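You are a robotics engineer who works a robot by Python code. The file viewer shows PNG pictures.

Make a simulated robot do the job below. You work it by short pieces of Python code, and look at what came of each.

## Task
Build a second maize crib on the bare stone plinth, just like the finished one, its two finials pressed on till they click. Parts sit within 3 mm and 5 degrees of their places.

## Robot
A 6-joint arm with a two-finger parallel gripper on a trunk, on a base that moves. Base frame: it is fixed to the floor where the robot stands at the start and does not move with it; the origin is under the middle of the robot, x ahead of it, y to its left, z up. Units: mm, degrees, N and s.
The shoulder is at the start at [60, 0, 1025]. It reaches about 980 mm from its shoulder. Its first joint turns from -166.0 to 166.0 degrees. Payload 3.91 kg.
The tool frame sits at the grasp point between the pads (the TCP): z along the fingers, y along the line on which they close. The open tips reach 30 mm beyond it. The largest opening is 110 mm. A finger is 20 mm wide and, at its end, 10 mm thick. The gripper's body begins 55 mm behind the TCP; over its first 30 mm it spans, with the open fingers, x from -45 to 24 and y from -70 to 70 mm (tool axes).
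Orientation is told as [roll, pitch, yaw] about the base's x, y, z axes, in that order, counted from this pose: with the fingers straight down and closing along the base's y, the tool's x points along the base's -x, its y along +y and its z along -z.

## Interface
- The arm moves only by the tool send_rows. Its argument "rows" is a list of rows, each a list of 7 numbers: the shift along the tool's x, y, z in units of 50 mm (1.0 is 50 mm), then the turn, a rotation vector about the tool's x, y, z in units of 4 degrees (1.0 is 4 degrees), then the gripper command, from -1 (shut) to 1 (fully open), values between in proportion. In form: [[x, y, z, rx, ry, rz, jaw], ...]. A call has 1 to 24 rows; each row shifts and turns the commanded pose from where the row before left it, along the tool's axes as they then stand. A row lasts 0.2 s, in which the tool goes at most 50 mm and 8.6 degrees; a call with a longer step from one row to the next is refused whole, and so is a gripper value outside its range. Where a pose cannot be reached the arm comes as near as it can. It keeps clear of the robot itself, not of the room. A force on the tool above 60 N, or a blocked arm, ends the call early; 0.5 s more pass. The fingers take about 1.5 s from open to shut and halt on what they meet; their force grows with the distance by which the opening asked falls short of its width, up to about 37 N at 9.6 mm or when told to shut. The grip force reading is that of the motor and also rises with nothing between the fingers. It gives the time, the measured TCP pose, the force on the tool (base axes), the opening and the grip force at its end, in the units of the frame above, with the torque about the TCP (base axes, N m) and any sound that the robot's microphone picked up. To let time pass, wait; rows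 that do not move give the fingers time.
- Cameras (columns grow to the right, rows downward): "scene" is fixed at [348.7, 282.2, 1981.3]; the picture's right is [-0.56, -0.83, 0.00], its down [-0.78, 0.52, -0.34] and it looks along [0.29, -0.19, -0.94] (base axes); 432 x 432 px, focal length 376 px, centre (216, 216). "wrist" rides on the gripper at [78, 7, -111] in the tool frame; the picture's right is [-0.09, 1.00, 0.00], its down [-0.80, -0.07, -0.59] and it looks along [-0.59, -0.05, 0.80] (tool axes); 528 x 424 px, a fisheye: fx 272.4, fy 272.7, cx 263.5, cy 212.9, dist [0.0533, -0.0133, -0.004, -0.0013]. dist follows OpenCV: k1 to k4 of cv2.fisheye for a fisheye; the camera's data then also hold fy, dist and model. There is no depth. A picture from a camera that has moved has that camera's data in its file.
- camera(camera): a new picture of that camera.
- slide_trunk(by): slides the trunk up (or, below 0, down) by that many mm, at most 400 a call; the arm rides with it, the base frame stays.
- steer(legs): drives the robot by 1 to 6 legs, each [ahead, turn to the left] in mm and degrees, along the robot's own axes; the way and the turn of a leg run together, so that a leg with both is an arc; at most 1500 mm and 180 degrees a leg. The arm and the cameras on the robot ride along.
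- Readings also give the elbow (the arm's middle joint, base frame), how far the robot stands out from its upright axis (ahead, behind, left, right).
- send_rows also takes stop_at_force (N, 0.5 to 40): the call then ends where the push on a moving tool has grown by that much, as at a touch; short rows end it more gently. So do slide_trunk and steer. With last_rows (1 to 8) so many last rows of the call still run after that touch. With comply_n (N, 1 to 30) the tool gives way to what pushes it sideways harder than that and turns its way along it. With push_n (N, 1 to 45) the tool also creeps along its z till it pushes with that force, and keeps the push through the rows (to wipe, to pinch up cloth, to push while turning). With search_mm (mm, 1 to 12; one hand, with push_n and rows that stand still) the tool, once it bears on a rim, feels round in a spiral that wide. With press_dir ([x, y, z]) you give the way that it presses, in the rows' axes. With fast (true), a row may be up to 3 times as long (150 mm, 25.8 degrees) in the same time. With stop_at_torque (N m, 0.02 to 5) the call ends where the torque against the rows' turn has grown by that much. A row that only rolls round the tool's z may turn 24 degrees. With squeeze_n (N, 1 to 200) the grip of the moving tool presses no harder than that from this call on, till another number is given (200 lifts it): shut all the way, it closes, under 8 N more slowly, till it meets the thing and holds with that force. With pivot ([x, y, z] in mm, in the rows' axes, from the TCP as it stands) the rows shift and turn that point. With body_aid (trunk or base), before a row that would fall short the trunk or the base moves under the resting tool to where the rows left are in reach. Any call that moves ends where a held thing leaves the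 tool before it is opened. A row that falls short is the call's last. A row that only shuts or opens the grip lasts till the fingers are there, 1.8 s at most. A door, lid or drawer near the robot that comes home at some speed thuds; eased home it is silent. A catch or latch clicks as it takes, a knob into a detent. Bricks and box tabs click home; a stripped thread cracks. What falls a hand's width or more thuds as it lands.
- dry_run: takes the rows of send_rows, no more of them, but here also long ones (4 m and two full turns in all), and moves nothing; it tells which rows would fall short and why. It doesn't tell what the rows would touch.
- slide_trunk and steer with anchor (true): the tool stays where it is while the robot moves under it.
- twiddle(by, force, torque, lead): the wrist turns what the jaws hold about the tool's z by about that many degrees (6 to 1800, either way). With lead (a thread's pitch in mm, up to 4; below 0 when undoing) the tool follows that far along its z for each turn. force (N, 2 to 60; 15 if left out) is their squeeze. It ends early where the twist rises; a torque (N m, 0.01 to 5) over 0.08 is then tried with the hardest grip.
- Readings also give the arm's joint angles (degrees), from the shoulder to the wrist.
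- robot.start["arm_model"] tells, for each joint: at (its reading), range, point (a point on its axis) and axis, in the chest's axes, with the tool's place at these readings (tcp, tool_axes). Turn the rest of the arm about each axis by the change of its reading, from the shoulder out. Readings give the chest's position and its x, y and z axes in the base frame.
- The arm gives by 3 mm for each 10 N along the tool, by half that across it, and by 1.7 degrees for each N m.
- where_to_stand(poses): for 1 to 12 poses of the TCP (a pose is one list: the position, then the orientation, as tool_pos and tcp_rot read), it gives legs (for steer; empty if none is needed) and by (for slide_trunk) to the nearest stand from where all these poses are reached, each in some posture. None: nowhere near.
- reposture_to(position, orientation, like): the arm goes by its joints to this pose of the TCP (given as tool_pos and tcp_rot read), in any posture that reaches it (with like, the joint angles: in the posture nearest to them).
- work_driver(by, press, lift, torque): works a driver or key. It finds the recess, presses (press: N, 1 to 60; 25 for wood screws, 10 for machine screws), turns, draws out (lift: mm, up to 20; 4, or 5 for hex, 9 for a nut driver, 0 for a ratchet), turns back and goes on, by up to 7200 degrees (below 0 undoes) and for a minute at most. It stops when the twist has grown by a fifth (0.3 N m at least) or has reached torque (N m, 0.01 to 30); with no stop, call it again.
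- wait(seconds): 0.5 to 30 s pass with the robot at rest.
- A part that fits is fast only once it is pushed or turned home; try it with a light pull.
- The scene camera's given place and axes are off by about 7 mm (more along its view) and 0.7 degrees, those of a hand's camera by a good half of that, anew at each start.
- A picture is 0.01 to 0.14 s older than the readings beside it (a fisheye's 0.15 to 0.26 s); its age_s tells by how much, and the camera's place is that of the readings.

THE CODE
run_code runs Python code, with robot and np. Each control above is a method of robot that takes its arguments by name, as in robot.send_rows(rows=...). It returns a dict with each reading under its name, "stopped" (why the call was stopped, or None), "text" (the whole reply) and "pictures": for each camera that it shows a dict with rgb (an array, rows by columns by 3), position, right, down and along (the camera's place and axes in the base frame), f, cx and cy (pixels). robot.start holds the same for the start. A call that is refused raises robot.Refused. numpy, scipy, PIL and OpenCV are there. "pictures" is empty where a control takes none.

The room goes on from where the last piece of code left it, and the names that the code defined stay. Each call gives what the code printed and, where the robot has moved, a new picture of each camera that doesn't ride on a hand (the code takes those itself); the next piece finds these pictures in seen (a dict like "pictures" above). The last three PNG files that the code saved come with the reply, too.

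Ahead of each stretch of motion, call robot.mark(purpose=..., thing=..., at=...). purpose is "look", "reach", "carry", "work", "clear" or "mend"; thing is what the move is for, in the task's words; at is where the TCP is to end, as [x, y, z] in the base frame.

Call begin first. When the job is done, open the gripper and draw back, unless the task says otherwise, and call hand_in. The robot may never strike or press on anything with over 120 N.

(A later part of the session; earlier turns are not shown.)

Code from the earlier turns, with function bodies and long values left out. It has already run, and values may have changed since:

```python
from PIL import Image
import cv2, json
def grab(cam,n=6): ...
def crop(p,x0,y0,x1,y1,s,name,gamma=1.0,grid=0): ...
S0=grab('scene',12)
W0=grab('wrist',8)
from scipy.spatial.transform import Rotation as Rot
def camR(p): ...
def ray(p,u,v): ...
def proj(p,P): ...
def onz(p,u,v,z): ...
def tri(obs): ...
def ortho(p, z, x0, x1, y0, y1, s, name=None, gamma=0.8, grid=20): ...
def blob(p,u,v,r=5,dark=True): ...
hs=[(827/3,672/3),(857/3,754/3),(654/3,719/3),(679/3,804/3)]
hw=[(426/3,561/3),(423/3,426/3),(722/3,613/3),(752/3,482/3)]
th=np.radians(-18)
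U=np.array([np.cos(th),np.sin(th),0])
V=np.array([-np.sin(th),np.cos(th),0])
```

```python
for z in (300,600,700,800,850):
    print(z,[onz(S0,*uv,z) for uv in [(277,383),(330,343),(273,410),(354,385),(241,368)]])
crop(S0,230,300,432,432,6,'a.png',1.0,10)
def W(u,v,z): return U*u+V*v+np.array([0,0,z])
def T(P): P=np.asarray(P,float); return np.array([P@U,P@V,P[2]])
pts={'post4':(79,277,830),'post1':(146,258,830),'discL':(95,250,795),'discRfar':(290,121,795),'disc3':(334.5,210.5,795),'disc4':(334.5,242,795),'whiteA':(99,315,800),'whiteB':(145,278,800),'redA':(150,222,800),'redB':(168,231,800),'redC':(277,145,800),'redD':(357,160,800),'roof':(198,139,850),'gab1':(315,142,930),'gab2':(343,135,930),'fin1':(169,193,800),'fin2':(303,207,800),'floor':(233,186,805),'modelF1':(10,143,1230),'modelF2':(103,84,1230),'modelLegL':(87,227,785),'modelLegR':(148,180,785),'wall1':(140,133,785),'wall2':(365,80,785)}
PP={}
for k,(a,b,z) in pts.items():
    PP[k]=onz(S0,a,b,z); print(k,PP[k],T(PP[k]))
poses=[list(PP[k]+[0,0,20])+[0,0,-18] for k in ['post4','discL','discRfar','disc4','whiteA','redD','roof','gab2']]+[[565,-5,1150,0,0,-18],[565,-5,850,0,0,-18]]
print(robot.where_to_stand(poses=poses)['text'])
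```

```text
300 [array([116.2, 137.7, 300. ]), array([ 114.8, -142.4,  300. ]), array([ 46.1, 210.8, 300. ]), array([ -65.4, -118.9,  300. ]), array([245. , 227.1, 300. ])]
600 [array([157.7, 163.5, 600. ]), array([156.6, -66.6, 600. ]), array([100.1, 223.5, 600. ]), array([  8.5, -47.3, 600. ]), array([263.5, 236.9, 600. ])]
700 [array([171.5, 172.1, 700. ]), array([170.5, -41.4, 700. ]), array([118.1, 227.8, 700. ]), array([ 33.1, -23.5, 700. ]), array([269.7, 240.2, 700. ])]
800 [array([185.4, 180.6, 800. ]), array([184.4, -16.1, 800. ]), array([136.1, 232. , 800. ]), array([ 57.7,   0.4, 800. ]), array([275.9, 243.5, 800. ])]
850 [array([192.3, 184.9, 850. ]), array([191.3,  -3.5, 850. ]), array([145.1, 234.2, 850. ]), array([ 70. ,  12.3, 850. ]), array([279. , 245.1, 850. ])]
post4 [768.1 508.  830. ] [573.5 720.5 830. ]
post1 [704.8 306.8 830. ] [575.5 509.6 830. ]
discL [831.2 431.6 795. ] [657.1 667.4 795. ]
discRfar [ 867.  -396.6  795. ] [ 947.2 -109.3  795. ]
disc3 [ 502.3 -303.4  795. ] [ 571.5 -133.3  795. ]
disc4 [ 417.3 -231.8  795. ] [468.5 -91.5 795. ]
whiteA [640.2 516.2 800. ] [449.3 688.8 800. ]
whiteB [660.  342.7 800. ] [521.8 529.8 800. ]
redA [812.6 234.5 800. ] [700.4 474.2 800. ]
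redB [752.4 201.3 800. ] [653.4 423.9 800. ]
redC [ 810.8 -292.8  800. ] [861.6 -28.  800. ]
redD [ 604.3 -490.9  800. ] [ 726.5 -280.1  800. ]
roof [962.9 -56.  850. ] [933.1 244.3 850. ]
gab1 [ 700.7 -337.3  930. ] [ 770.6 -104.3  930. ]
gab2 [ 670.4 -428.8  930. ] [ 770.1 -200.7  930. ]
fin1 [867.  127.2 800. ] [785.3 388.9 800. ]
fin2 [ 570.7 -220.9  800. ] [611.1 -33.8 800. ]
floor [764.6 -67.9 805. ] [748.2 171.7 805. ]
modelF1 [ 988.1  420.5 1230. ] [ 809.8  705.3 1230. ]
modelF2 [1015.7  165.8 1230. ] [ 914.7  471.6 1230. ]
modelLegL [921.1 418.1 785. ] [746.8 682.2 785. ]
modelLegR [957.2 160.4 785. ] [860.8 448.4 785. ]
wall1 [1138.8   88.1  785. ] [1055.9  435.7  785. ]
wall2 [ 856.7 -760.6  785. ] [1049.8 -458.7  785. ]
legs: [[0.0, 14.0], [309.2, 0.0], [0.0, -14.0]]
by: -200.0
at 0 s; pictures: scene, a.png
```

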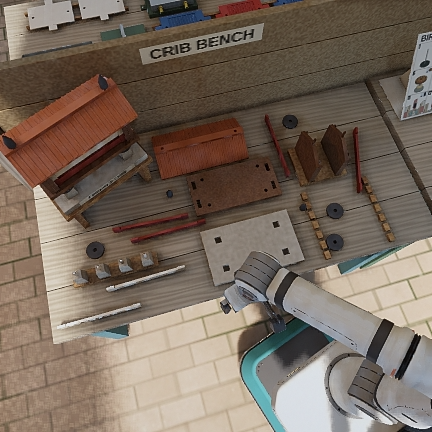

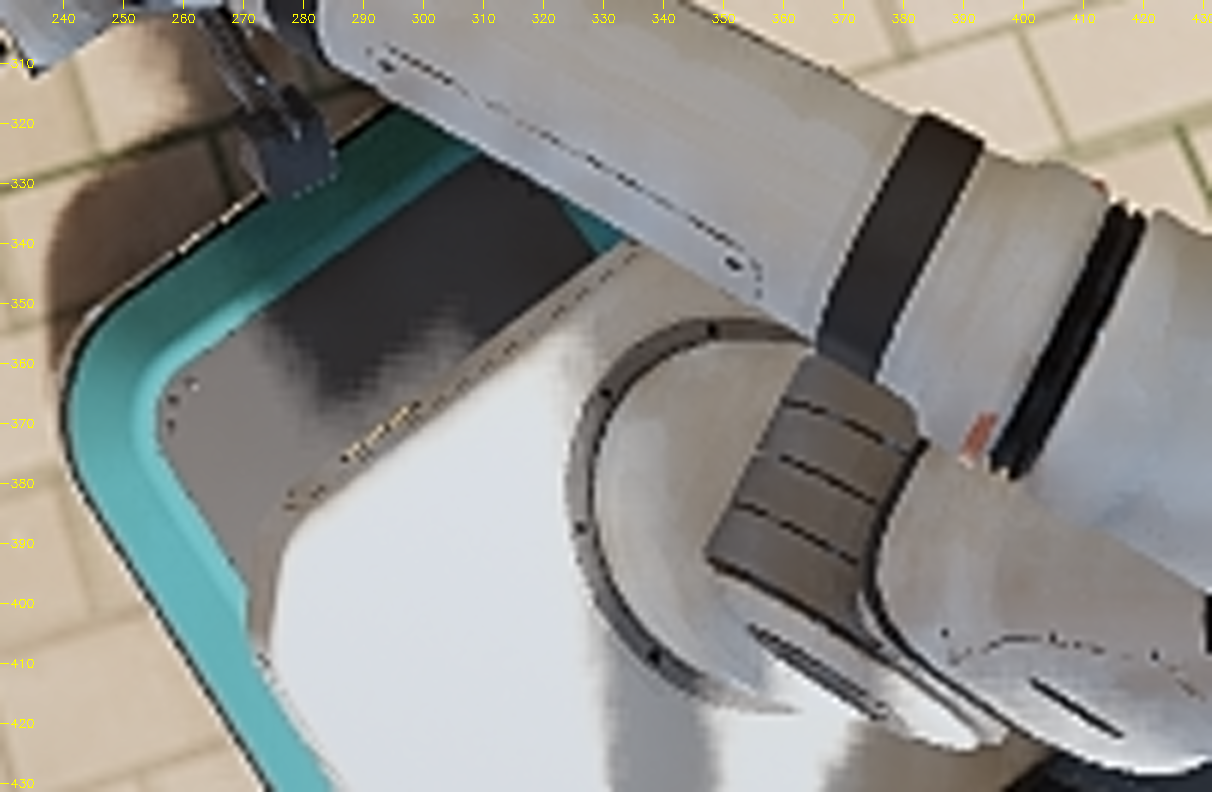

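```python
R0=np.diag([-1.,1,-1])
def Rrpy(rpy): return Rot.from_euler('xyz',rpy,degrees=True).as_matrix()@R0
def rpyR(R): return Rot.from_matrix(R@R0.T).as_euler('xyz',degrees=True)
LAST={}
def keep(r,show=True):
    LAST.clear(); LAST.update({k:v for k,v in r.items() if k!='pictures'})
    if show: print('t',r['time_s'],'uvz',T(r['tool_pos']),'rot',r['tcp_rot'],'F',r['force'],'M',r['moment'],'w',r['gripper_width'],'gf',r['grip_force'],'stop',r['stopped'])
    return r
robot.mark(purpose='reach',thing='stand at the crib bench, in reach of the posts',at=list(W(534,273,1123)))
r=keep(robot.steer(legs=[[0,42],[95,0],[99.5,-60]]))
print(r['text'])
def shot(n=6):
    p=grab('wrist',n); p['tp']=np.array(LAST['tool_pos'],float); p['tR']=Rrpy(LAST['tcp_rot']); p['gw']=LAST['gripper_width']; return p
W1=shot()
crop(W1,0,0,528,300,3,'a.png',0.8,20)
```

```text
t 6.4 uvz [ 536.5  281.6 1124.6] rot [-0.1, -0.2, -18.5] F [-0.3, -0.1, -0.1] M [-0.01, 0.02, -0.03] w 110.2 gf 0.0 stop None
time_s: 6.4
tool_pos: [597.2, 102.0, 1124.6]
tcp_rot: [-0.1, -0.2, -18.5]
force: [-0.3, -0.1, -0.1]
moment: [-0.01, 0.02, -0.03]
gripper_width: 110.2
grip_force: 0.0
joint angles: [-22.6, -3.4, 0.0, 114.3, -0.1, 68.9, 22.6]
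elbow: [238.4, 75.9, 1429.0]
trunk travel left (down, up): [-450.0, 160.0]
robot x, y, heading: [166.5, 99.8, -18.5]
stands out: [456.0, 260.0, 263.0, 263.0]
chest position: [167.4, 95.8, 1024.6]
chest axes: [[0.9483, -0.3173, -0.0003], [0.3173, 0.9483, -0.0001], [0.0003, 0.0, 1.0]]
at 6 s; pictures: scene, a.png
```

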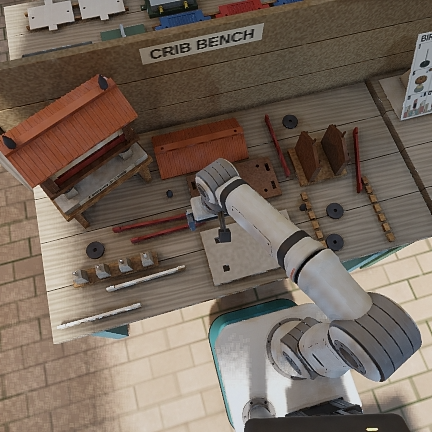

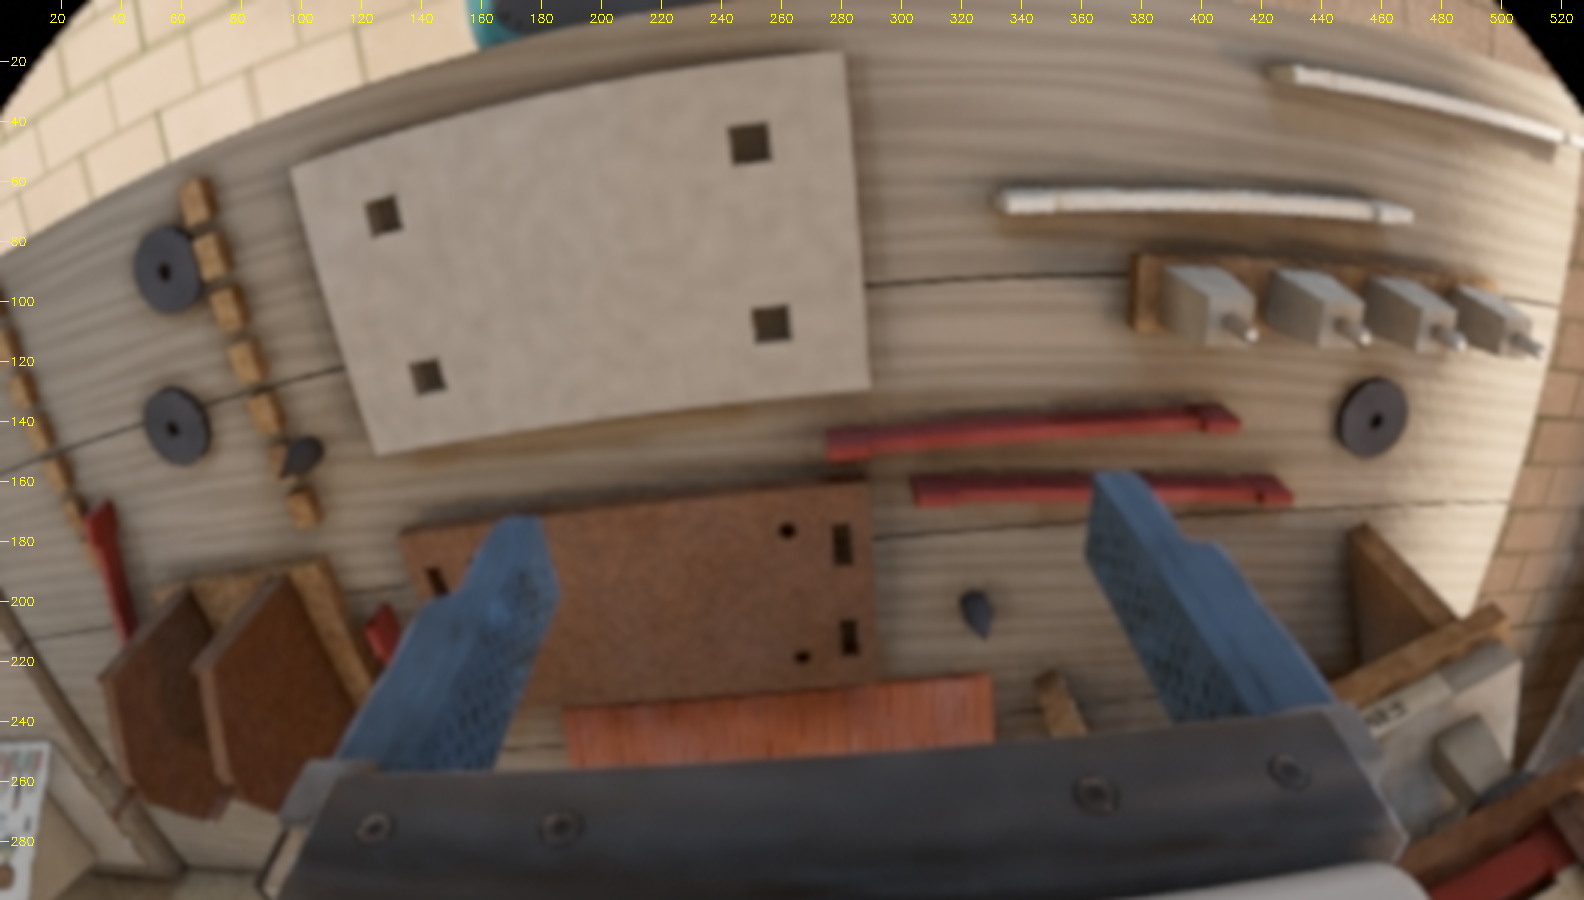

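```python
W0['tp']=np.array(robot.start['tool_pos'],float); W0['tR']=Rrpy(robot.start['tcp_rot'])
np.set_printoptions(precision=2)
for p in (W0,W1):
    print((p['position']-p['tp'])@p['tR'], np.round(p['tR'].T@camR(p),4).tolist())
h1=[(142,125),(127,71),(257,107),(250,47)]
for a,b,c in zip(hs,hw,h1):
    a=blob(S0,*a,6);b=blob(W0,*b,9);c=blob(W1,*c,12)
    P,e=tri([(W0,*b),(W1,*c)]); print(np.array(c),T(P),e,proj(S0,P)-a)
for b,c in [((57,167),(57,142)),((66.5,124),(55,90)),((229,250.5),(262,176.5))]:
    b=blob(W0,*b,4);c=blob(W1,*c,4)
    P,e=tri([(W0,*b),(W1,*c)]); print(np.array(c),T(P),e)
crop(W1,260,10,528,190,6,'a.png',0.8,10)
crop(W1,330,150,528,330,6,'b.png',0.7,10)
crop(W1,0,130,200,300,6,'c.png',0.7,10)
```

```text
[  77.41    5.66 -114.7 ] [[-0.0845, -0.8012, -0.5923], [0.9964, -0.0683, -0.0497], [-0.0007, -0.5944, 0.8042]]
[  79.27    6.26 -112.29] [[-0.0888, -0.8021, -0.5905], [0.9961, -0.0721, -0.0518], [-0.001, -0.5928, 0.8053]]
[142.16 125.12] [569.86  67.41 801.83] [[-0.1, 0.0], [0.1, -0.1]] [3.2  1.71]
[127.5   71.51] [474.21  66.15 800.9 ] [[-0.1, 0.0], [0.1, -0.0]] [3.49 1.7 ]
[256.78 107.57] [568.86 267.14 799.88] [[-0.2, 0.0], [0.2, -0.1]] [3.19 2.57]
[249.5   47.41] [472.6  266.43 799.49] [[-0.2, 0.0], [0.2, -0.1]] [3.58 2.31]
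[ 57.1  142.53] [ 568.33 -147.34  787.91] [[-0.1, 0.0], [0.1, -0.0]]
[54.42 90.22] [ 465.23 -106.04  787.97] [[-0.0, 0.0], [0.0, -0.0]]
[262.02 176.49] [692.78 263.41 806.61] [[-0.3, 0.0], [0.4, -0.1]]
at 6 s; pictures: a.png, b.png, c.png
```

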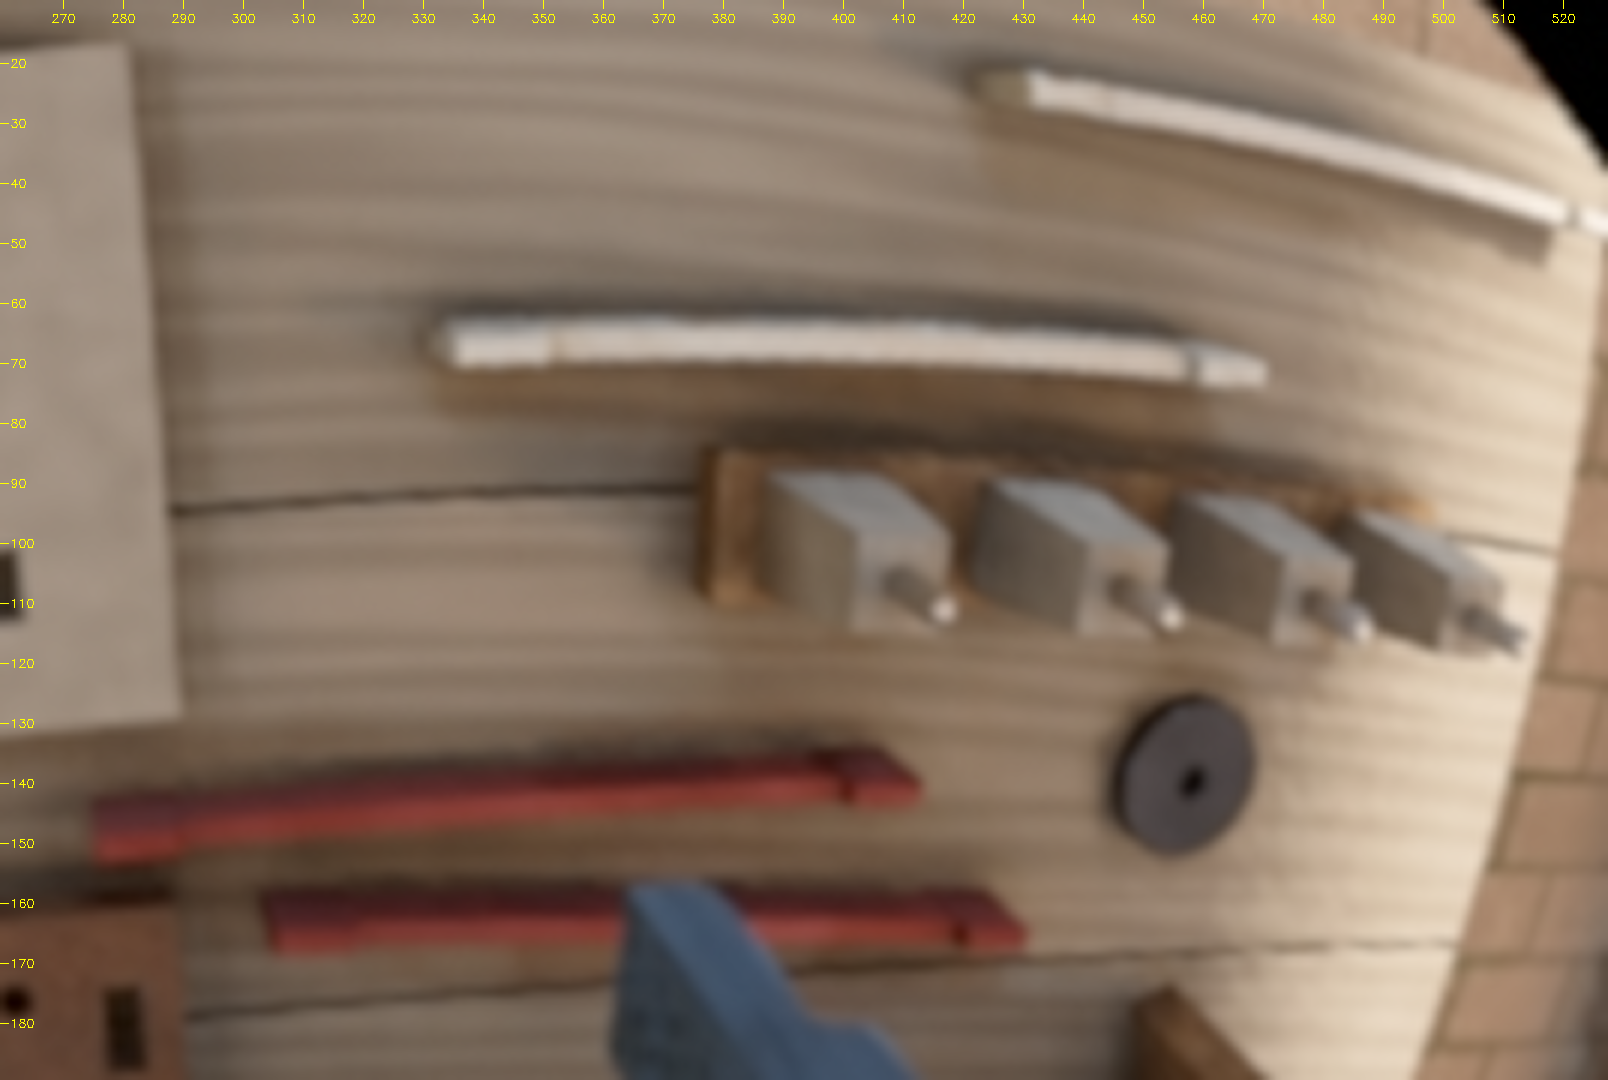

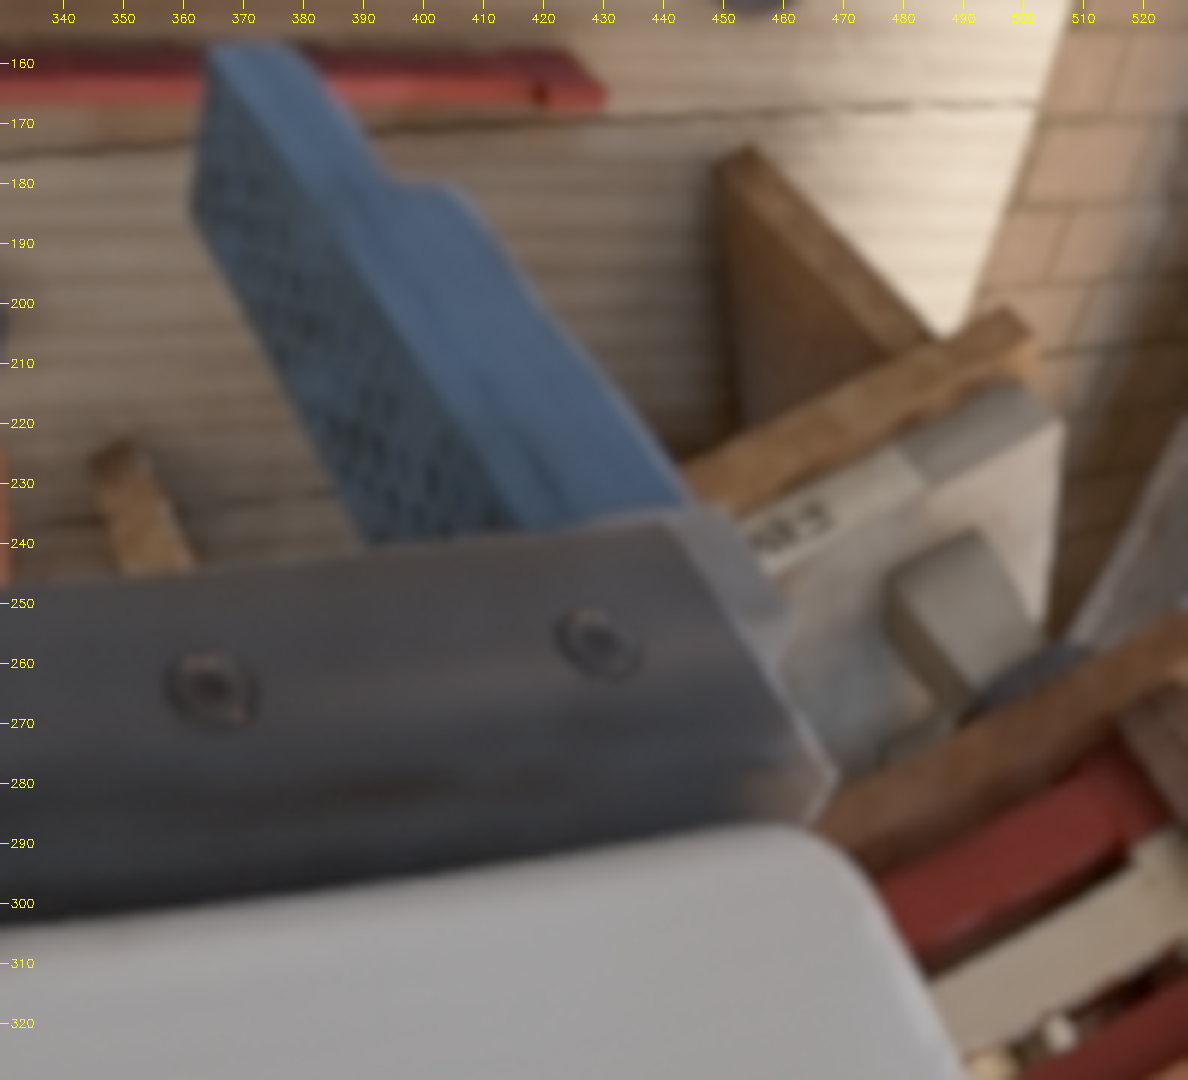

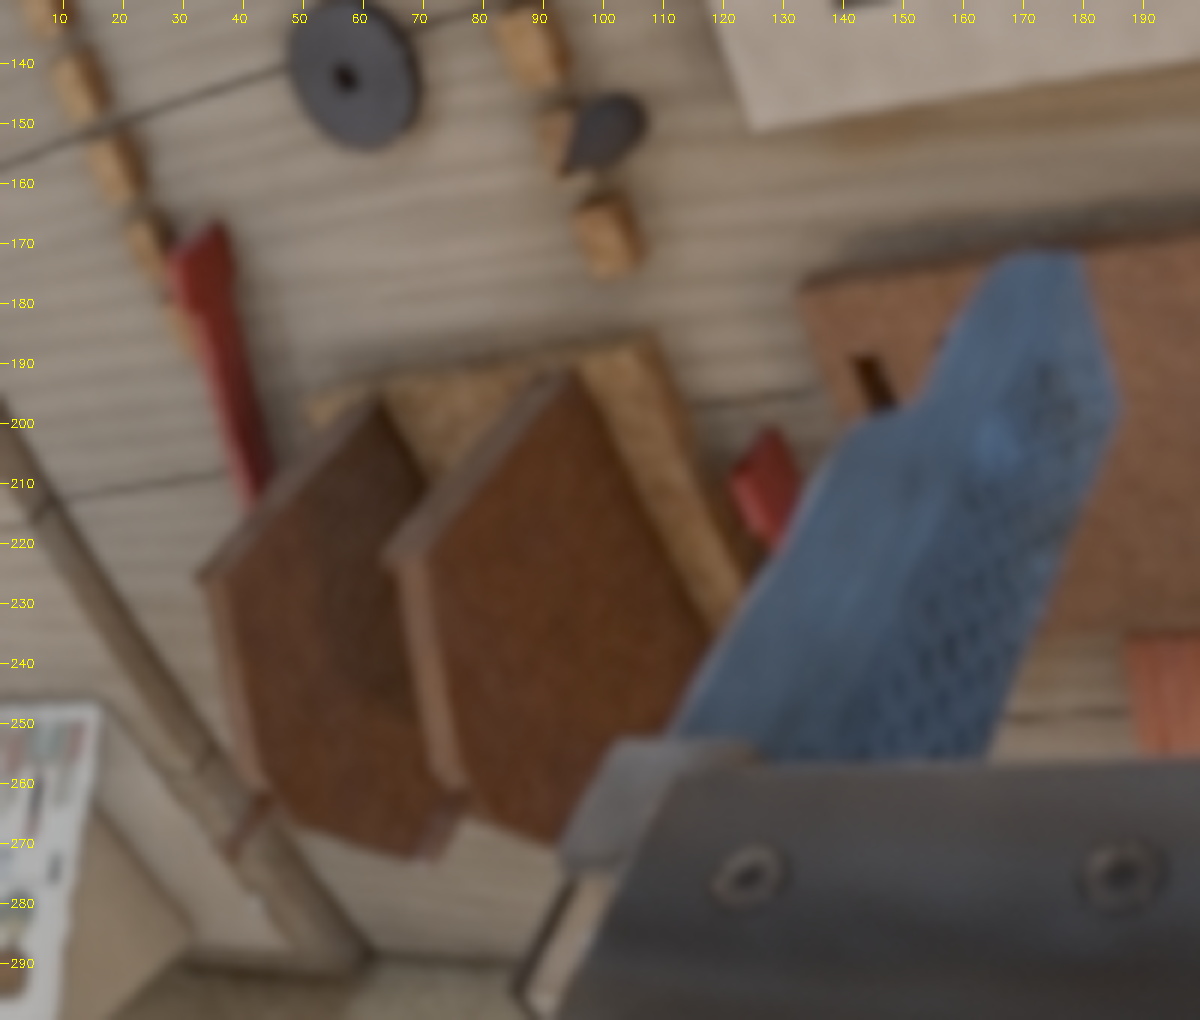

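```python
from scipy.spatial.transform import Slerp
CMD={'p':np.array(LAST['tool_pos'],float),'R':Rrpy(LAST['tcp_rot']),'w':110.}
def Rt(yaw=0,pitch=0,roll=0): return Rrpy([roll,pitch,yaw-18])   # yaw counted from the bench's depth axis
def mkrows(wps,step=45,astep=8.0,blend=30,ease=True,start=None):
    c=start or CMD
    P=[c['p']];Rs=[c['R']];Ws=[c['w']]
    for p,R,w in wps:
        P.append(P[-1] if p is None else np.asarray(p,float));Rs.append(Rs[-1] if R is None else R);Ws.append(Ws[-1] if w is None else w)
    P=np.array(P);Q=Rot.from_matrix(np.array(Rs))
    d=np.linalg.norm(np.diff(P,axis=0),axis=1); a=np.degrees((Q[:-1].inv()*Q[1:]).magnitude())
    L=np.maximum(np.maximum(d/step,a/astep),1e-3); s=np.r_[0,np.cumsum(L)]
    sl=Slerp(s,Q)
    def pos(t):
        p=np.array([np.interp(t,s,P[:,k]) for k in range(3)])
        for i in range(1,len(P)-1):
            b=min(blend/step,L[i-1]/2,L[i]/2)
            if b>1e-3 and abs(t-s[i])<b:
                v0=(P[i]-P[i-1])/L[i-1];v1=(P[i+1]-P[i])/L[i]
                p=p+(v1-v0)*(b-abs(t-s[i]))**2/(4*b)
        return p
    S=s[-1]
    if ease and S>1.2:
        n=int(np.ceil(S+1.2)); wt=np.ones(n); wt[0]=0.55; wt[-1]=0.35
        if n>4: wt[-2]=0.85
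    else:
        n=int(np.ceil(S-1e-6)); wt=np.ones(max(n,1))
    ts=np.minimum(np.cumsum(wt)/wt.sum()*S,S)
    rows=[];p0=P[0];Rp=Rs[0]
    for t in ts:
        p1=pos(t);R1=sl(t).as_matrix();w=np.interp(t,s,Ws)
        rows.append(list(Rp.T@(p1-p0)/50)+list(np.degrees(Rot.from_matrix(Rp.T@R1).as_rotvec())/4)+[float(np.clip(w/55-1,-1,1))])
        p0,Rp=p1,R1
    return [[float(x) for x in r] for r in rows],{'p':P[-1].copy(),'R':Rs[-1].copy(),'w':Ws[-1]}
LOG=[]
def sync():
    CMD['p']=np.array(LAST['tool_pos'],float);CMD['R']=Rrpy(LAST['tcp_rot'])
def send(rows,end,show=True,**kw):
    for i in range(0,len(rows),24):
        r=robot.send_rows(rows=rows[i:i+24],**kw); keep(r,show and i+24>=len(rows))
        if r['stopped']: break
    CMD.update(end)
    e=np.array(r['tool_pos'])-CMD['p']; er=np.degrees(Rot.from_matrix(Rrpy(r['tcp_rot'])@CMD['R'].T).as_rotvec())
    if show: print('   read-cmd',T(e),T(er),'q',r['joint angles'],'trunk',r['trunk travel left (down, up)'])
    extra=[l for l in r['text'].split('\n') if l.split(':')[0] not in ('time_s','tool_pos','tcp_rot','force','moment','gripper_width','grip_force','joint angles','elbow','trunk travel left (down, up)','robot x, y, heading','stands out','chest position','chest axes')]
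    if extra: print('   ',extra)
    if r['stopped']: sync()
    return r
def go(wps,step=45,astep=8.0,blend=30,ease=True,hold=0,**kw):
    rows,end=mkrows(wps,step,astep,blend,ease)
    rows+= [[0,0,0,0,0,0,rows[-1][6]]]*hold
    return send(rows,end,**kw)
def dry(wps):
    rows,end=mkrows(wps,step=300,astep=45,blend=0,ease=False); print(robot.dry_run(rows=rows)['text'])
def shot(n=5):
    p=grab('wrist',n); p['tp']=np.array(LAST['tool_pos'],float); p['tR']=Rrpy(LAST['tcp_rot']); p['gw']=LAST['gripper_width']
    p['cp']=CMD['p'].copy();p['cR']=CMD['R'].copy(); LOG.append(p)
    print('   cam in read',(p['position']-p['tp'])@p['tR'],'in cmd',(p['position']-p['cp'])@p['cR'],'#',len(LOG)-1)
    return p
CAM=np.array([78,7,-111.])
R=Rt(24,-55); tp=W(580,462,1115)-R@CAM; print(T(tp))
dry([(tp,R,110)])
robot.mark(purpose='look',thing='the finished crib',at=list(tp))
go([(tp,R,110)])
W2=shot()
crop(W2,0,0,528,300,3,'a.png',0.8,20)
```

```text
[ 706.78  510.79 1115.23]
every row is in reach
t 8.6 uvz [ 706.02  510.77 1112.9 ] rot [0.0, -55.0, 6.2] F [0.6, -0.9, 0.5] M [0.01, -0.03, 0.0] w 110.2 gf 0.1 stop None
   read-cmd [-0.76 -0.01 -2.33] [-0.   0.   0.2] q [-40.1, 15.2, 0.0, 107.8, -76.9, 13.0, 85.6] trunk [-450.0, 160.0]
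    ["joints allow a turn about the tool's z of: [90.0, -260.0]"]
   cam in read [  78.95    6.85 -113.27] in cmd [  81.27    6.67 -112.53] # 0
at 9 s; pictures: scene, a.png
```

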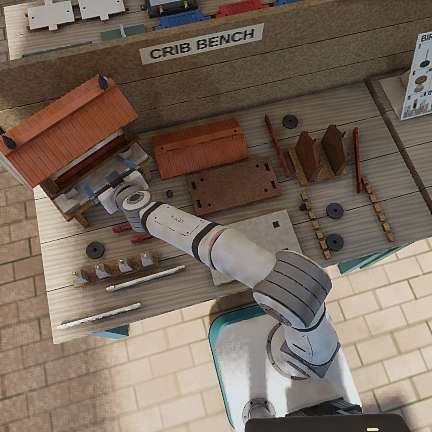

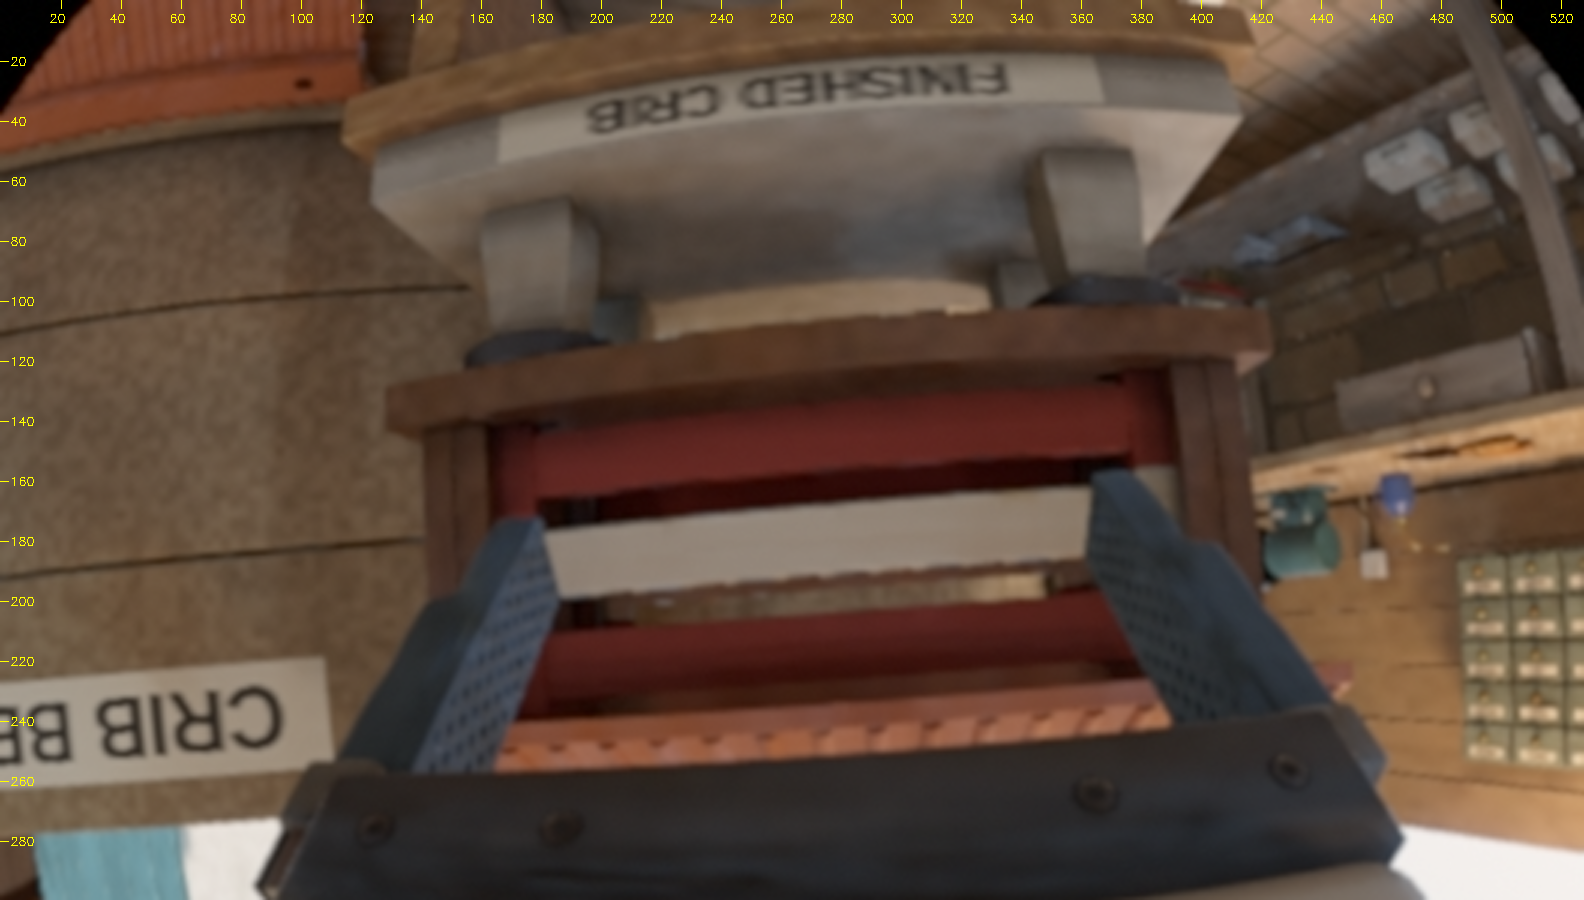

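```python
W2=shot(12)
crop(W2,120,90,430,270,5,'a.png',0.55,10)
def plane_view(p,O,A,B,a0,a1,b0,b1,s,name=None,gamma=0.8,grid=20):
    # picture right = A, up = B
    aa=np.arange(a0,a1,1/s);bb=np.arange(b1,b0,-1/s)
    Bm,Am=np.meshgrid(bb,aa,indexing='ij')
    P=O+Am[...,None]*A+Bm[...,None]*B
    uv=proj(p,P).astype(np.float32)
    im=cv2.remap(p['rgb'].astype(np.float32),uv[...,0],uv[...,1],cv2.INTER_CUBIC)
    im=(np.clip(im/255,0,1)**gamma*255).astype(np.uint8).copy()
    if grid:
        for b in range(int(np.ceil(b0/grid))*grid,int(b1),grid):
            Y=int(round((b1-b)*s)); cv2.line(im,(0,Y),(8,Y),(255,255,0),1); cv2.putText(im,str(b),(10,Y+4),0,0.4,(255,255,0),1)
            for a in range(int(np.ceil(a0/grid))*grid,int(a1),grid): cv2.circle(im,(int(round((a-a0)*s)),Y),1,(0,255,255),-1)
        for a in range(int(np.ceil(a0/grid))*grid,int(a1),grid):
            X=int(round((a-a0)*s)); cv2.line(im,(X,0),(X,8),(255,255,0),1); cv2.putText(im,str(abs(a)) if False else str(a),(X-12,22),0,0.4,(255,255,0),1)
    if name: Image.fromarray(im).save(name)
    return im
Z=np.array([0,0,1.])
print(T(tri([(W1,507,220.5),(W2,413,38)])[0]),tri([(W1,507,220.5),(W2,413,38)])[1])
print(T(tri([(W1,484,231),(W2,367,33)])[0]),tri([(W1,484,231),(W2,367,33)])[1])
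zp=tri([(W1,507,220.5),(W2,413,38)])[0][2]
A_=onz(W2,413,38,zp);B_=onz(W2,123.5,67,zp);print(T(A_),T(B_),np.linalg.norm(A_-B_))
ax=(B_-A_)/np.linalg.norm(B_-A_); nrm=np.cross(Z,ax); print(T(ax),T(nrm))
Mc=(A_+B_)/2+nrm*90; Mc[2]=0; print(T(Mc), (W2['position']-Mc)@nrm, W2['position'])
plane_view(W2,Mc-nrm*60,ax,Z,-170,170,940,1220,4,'b.png',0.6)
plane_view(W2,Mc+nrm*50,ax,Z,-170,170,940,1220,4,'c.png',0.5)
```

```text
cam in read [  78.95    6.85 -113.27] in cmd [  81.27    6.67 -112.53] # 1
[712.86 675.13 965.25] [[0.0, 0.0], [-0.0, -0.1]]
[758.76 662.33 936.98] [[0.2, 0.4], [0.0, -0.8]]
[712.96 675.28 965.25] [835.88 424.26 965.25] 279.49856253176324
[ 0.44 -0.9   0.  ] [ 0.9   0.44 -0.  ]
[855.25 589.35   0.  ] -306.3527141250646 [ 691.3  259.5 1113.2]
at 9 s; pictures: a.png, b.png, c.png
```

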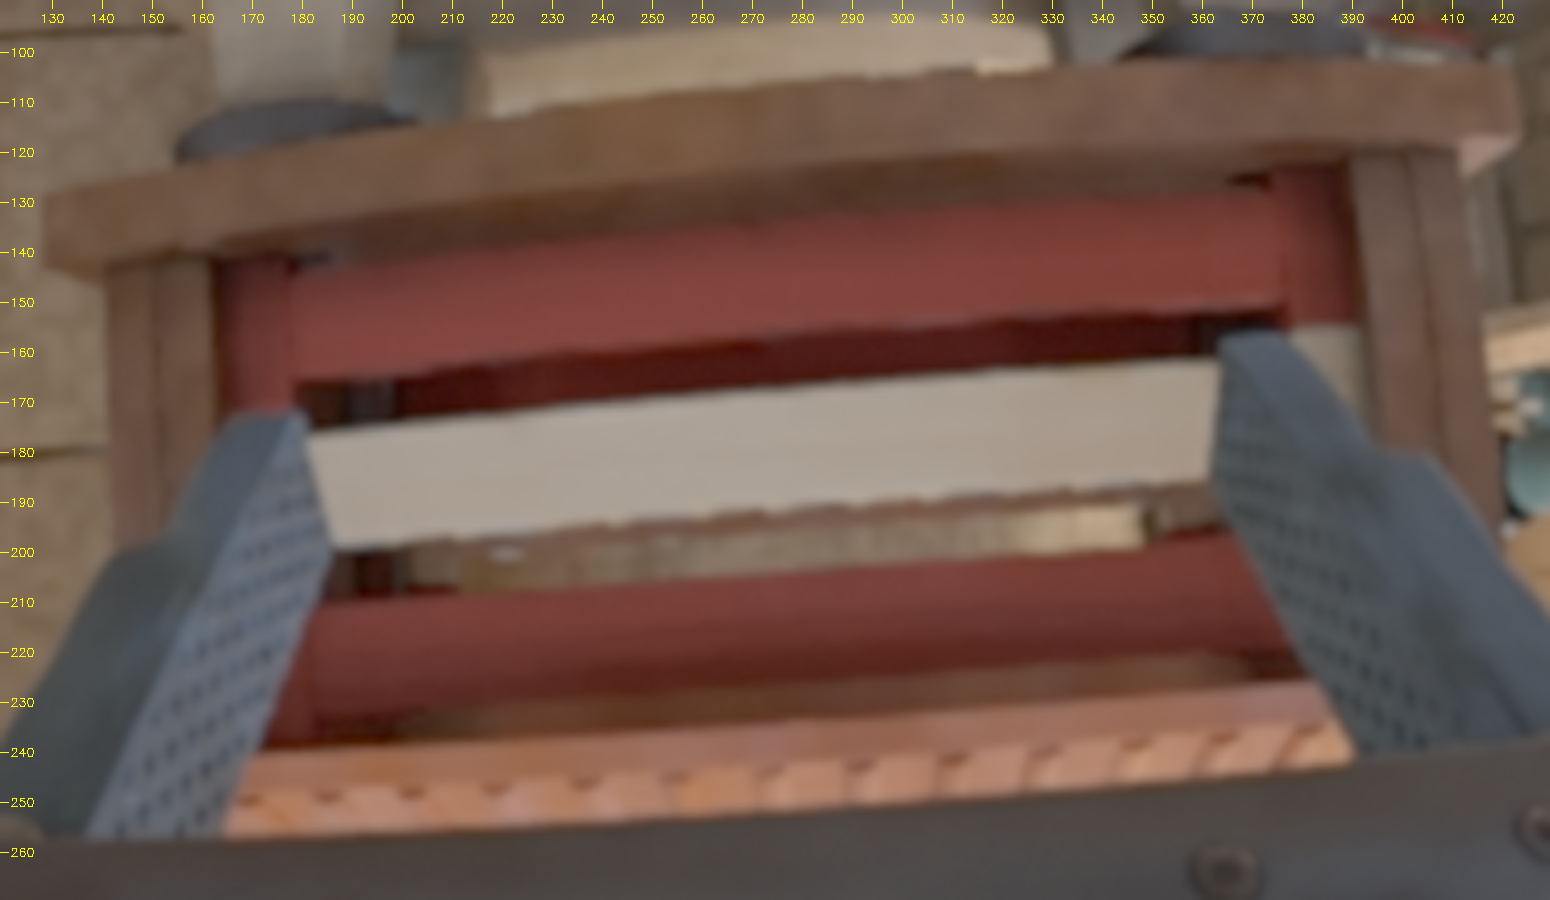

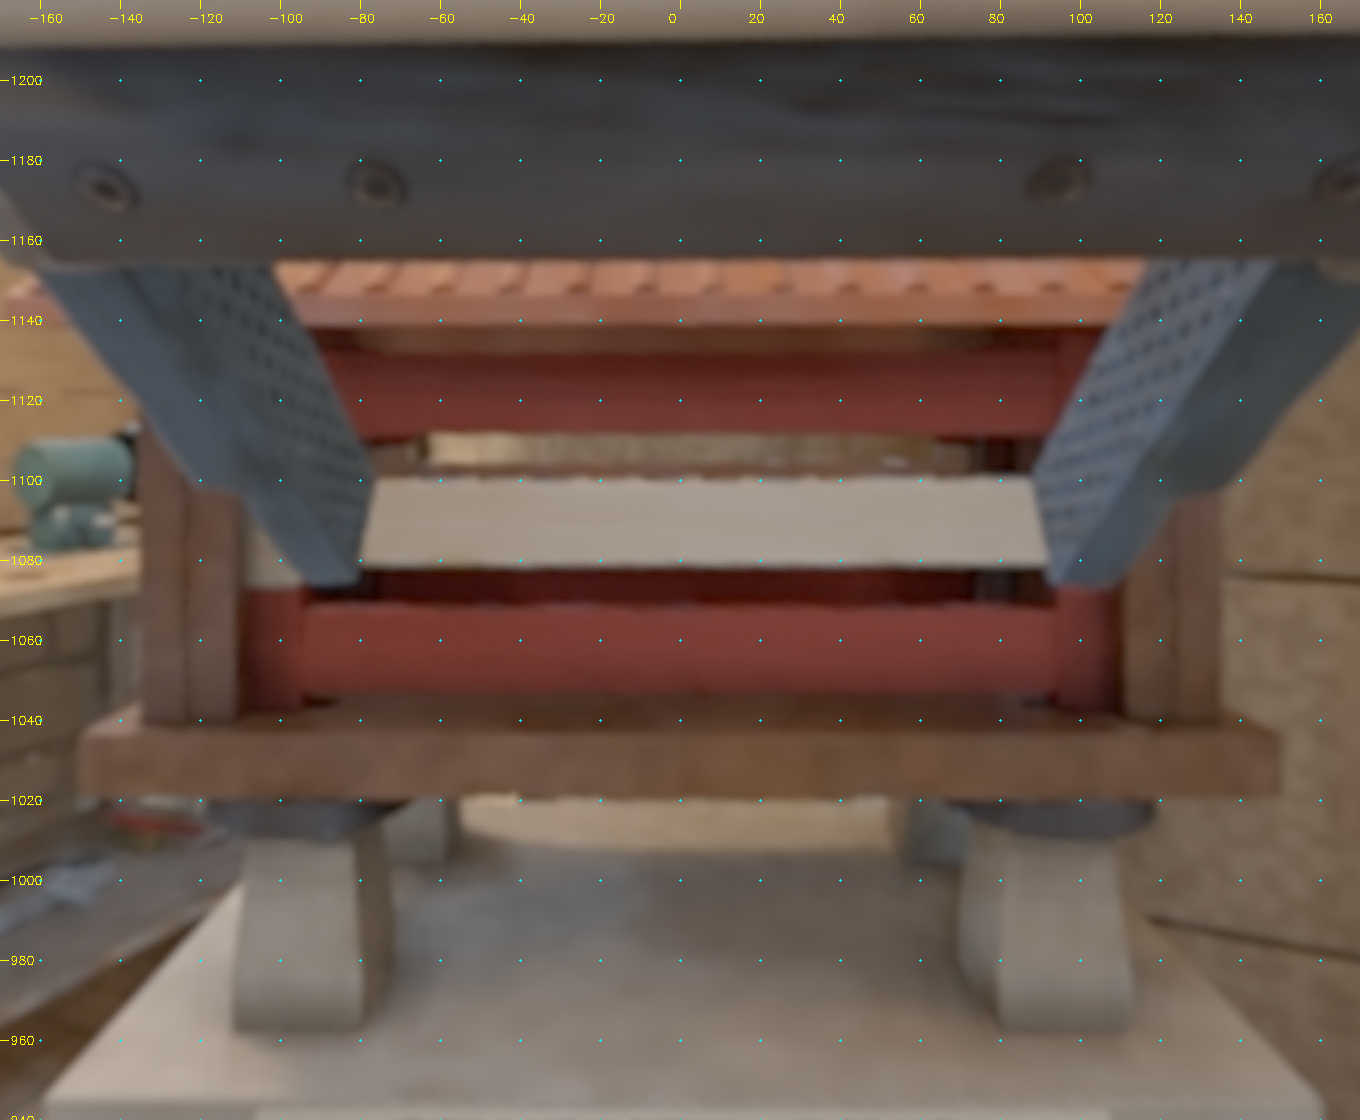

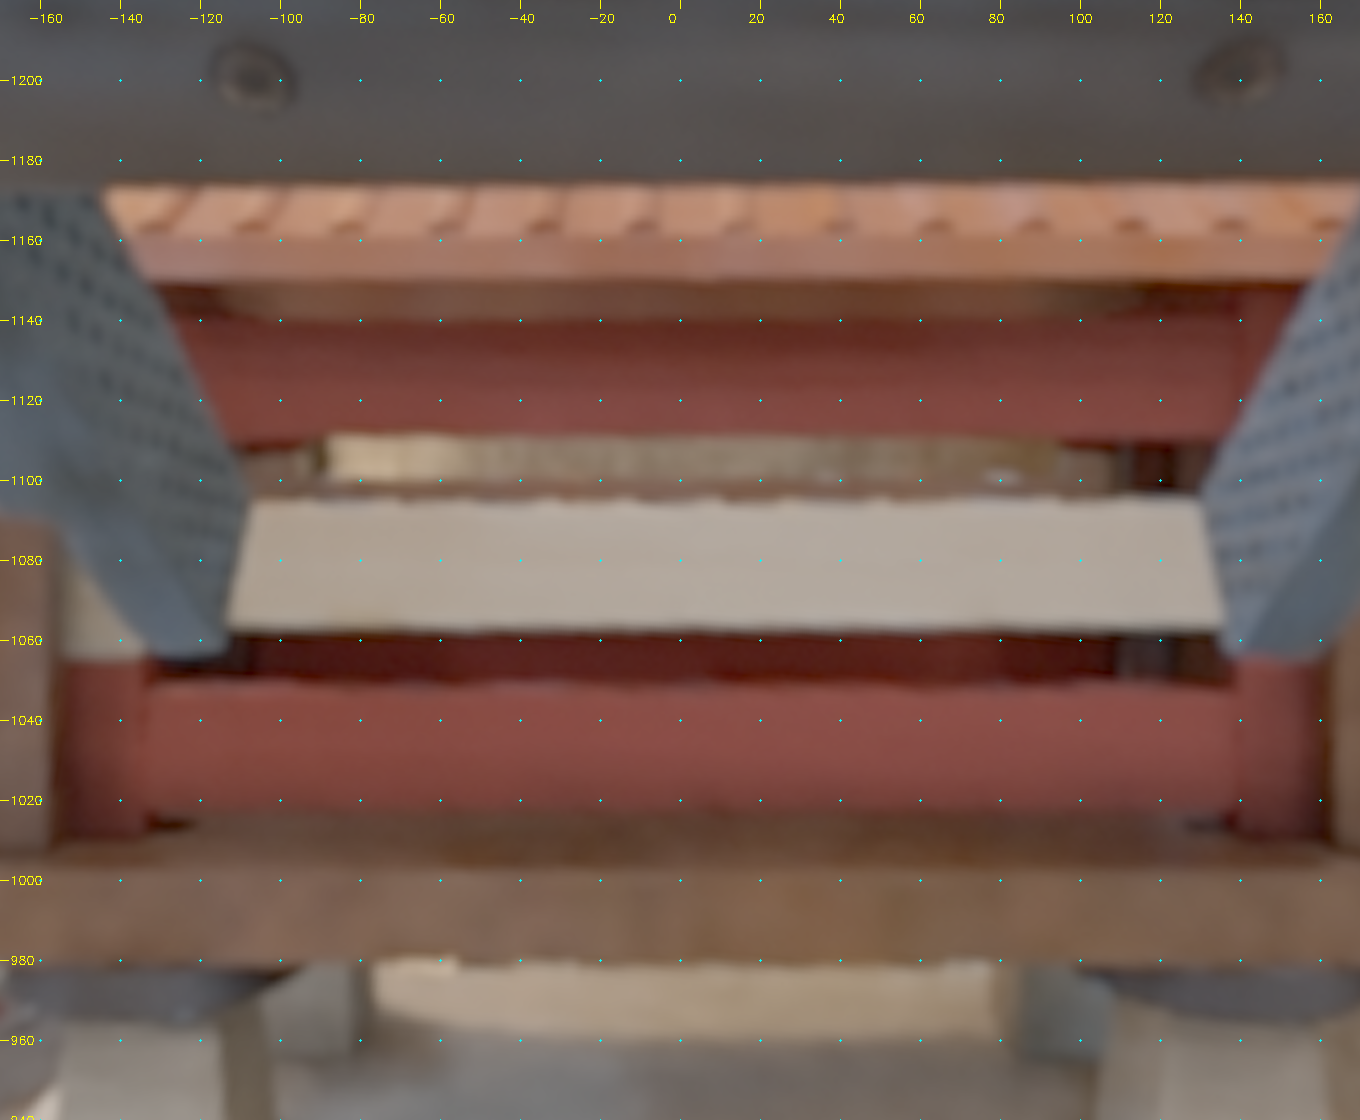

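```python
print(T(onz(W1,416.5,111,880)),T(onz(W1,409.5,106,855)))
robot.mark(purpose='reach',thing='first stone post',at=list(W(570,505,950)))
go([(W(570,505,950),Rt(0),60)])
W3=shot()
crop(W3,0,0,528,300,3,'a.png',0.8,20)
```

```text
[561.63 497.22 880.  ] [561.28 498.43 855.  ]
t 10.7 uvz [569.62 505.99 948.8 ] rot [-0.1, 0.0, -17.8] F [-0.1, -0.5, -0.3] M [0.02, 0.0, 0.04] w 59.7 gf 0.0 stop None
   read-cmd [-0.38  0.99 -1.2 ] [-0.1 -0.   0.2] q [-44.3, 27.4, 0.0, 102.4, -0.1, 50.2, 43.7] trunk [-450.0, 160.0]
    ["joints allow a turn about the tool's z of: [120.0, -210.0]"]
   cam in read [  80.09    6.54 -111.41] in cmd [  80.5     7.45 -110.2 ] # 2
at 11 s; pictures: scene, a.png
```

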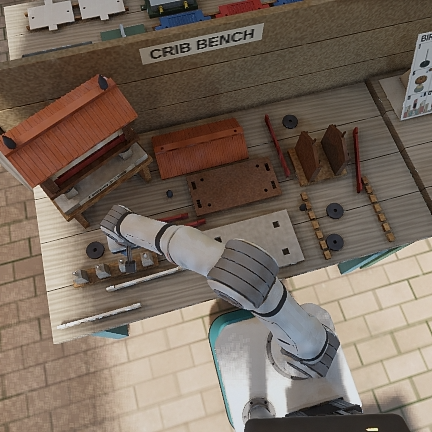

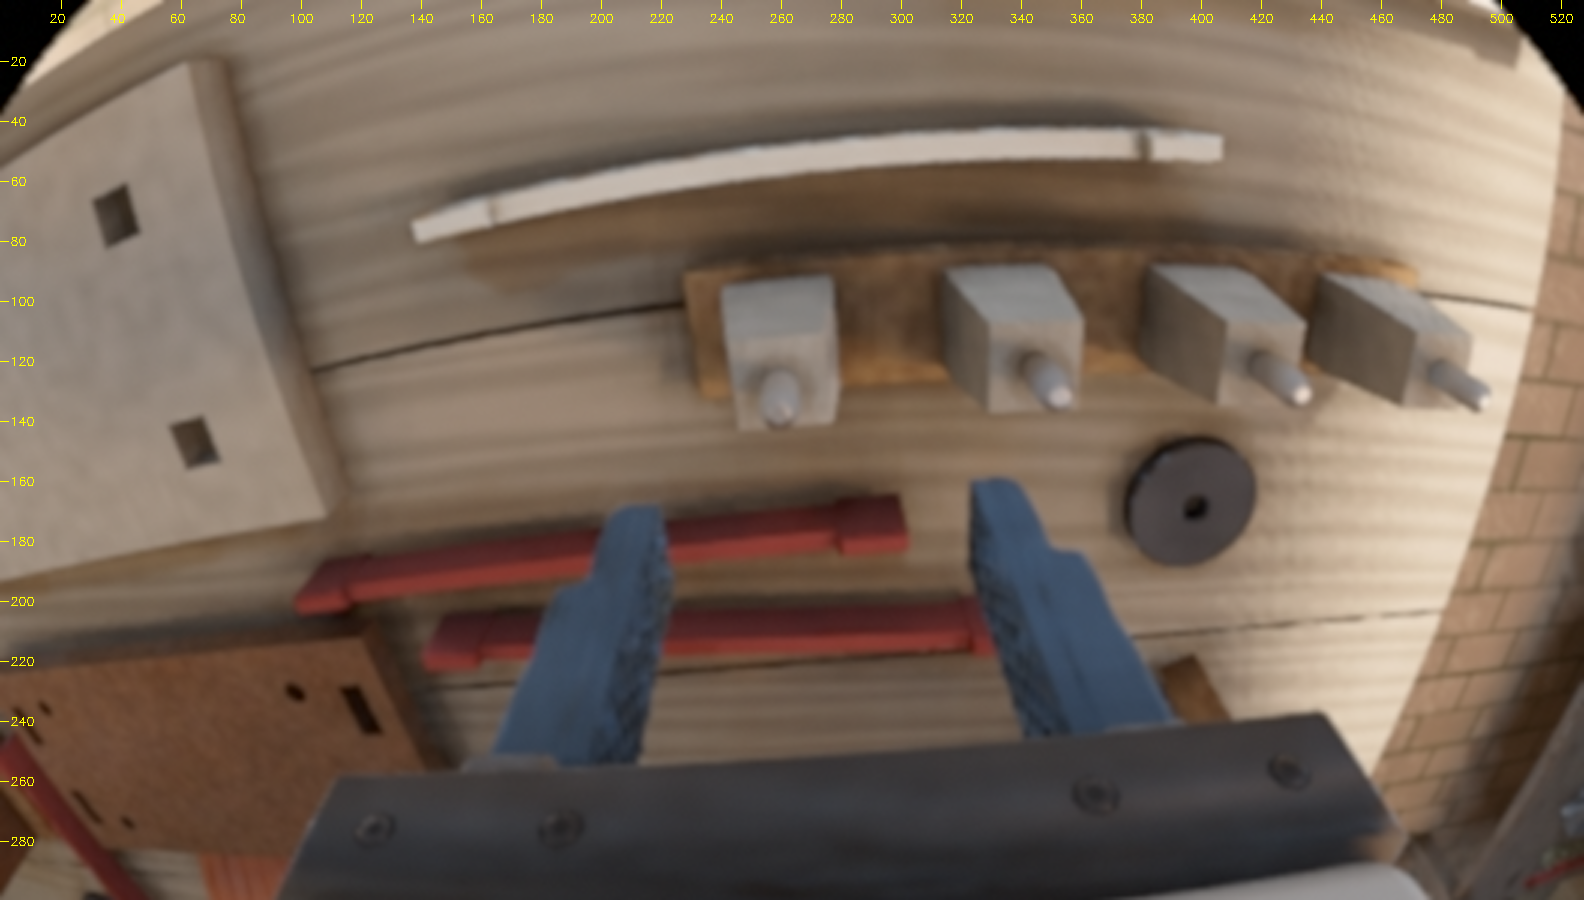

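```python
W3=shot(10)
crop(W3,220,70,510,200,5.5,'a.png',0.8,10)
crop(W3,0,170,180,300,8,'b.png',0.6,10)
crop(W3,180,150,370,215,8,'c.png',0.7,10)
```

```text
cam in read [  80.09    6.54 -111.41] in cmd [  80.5     7.45 -110.2 ] # 3
at 11 s; pictures: a.png, b.png, c.png
```

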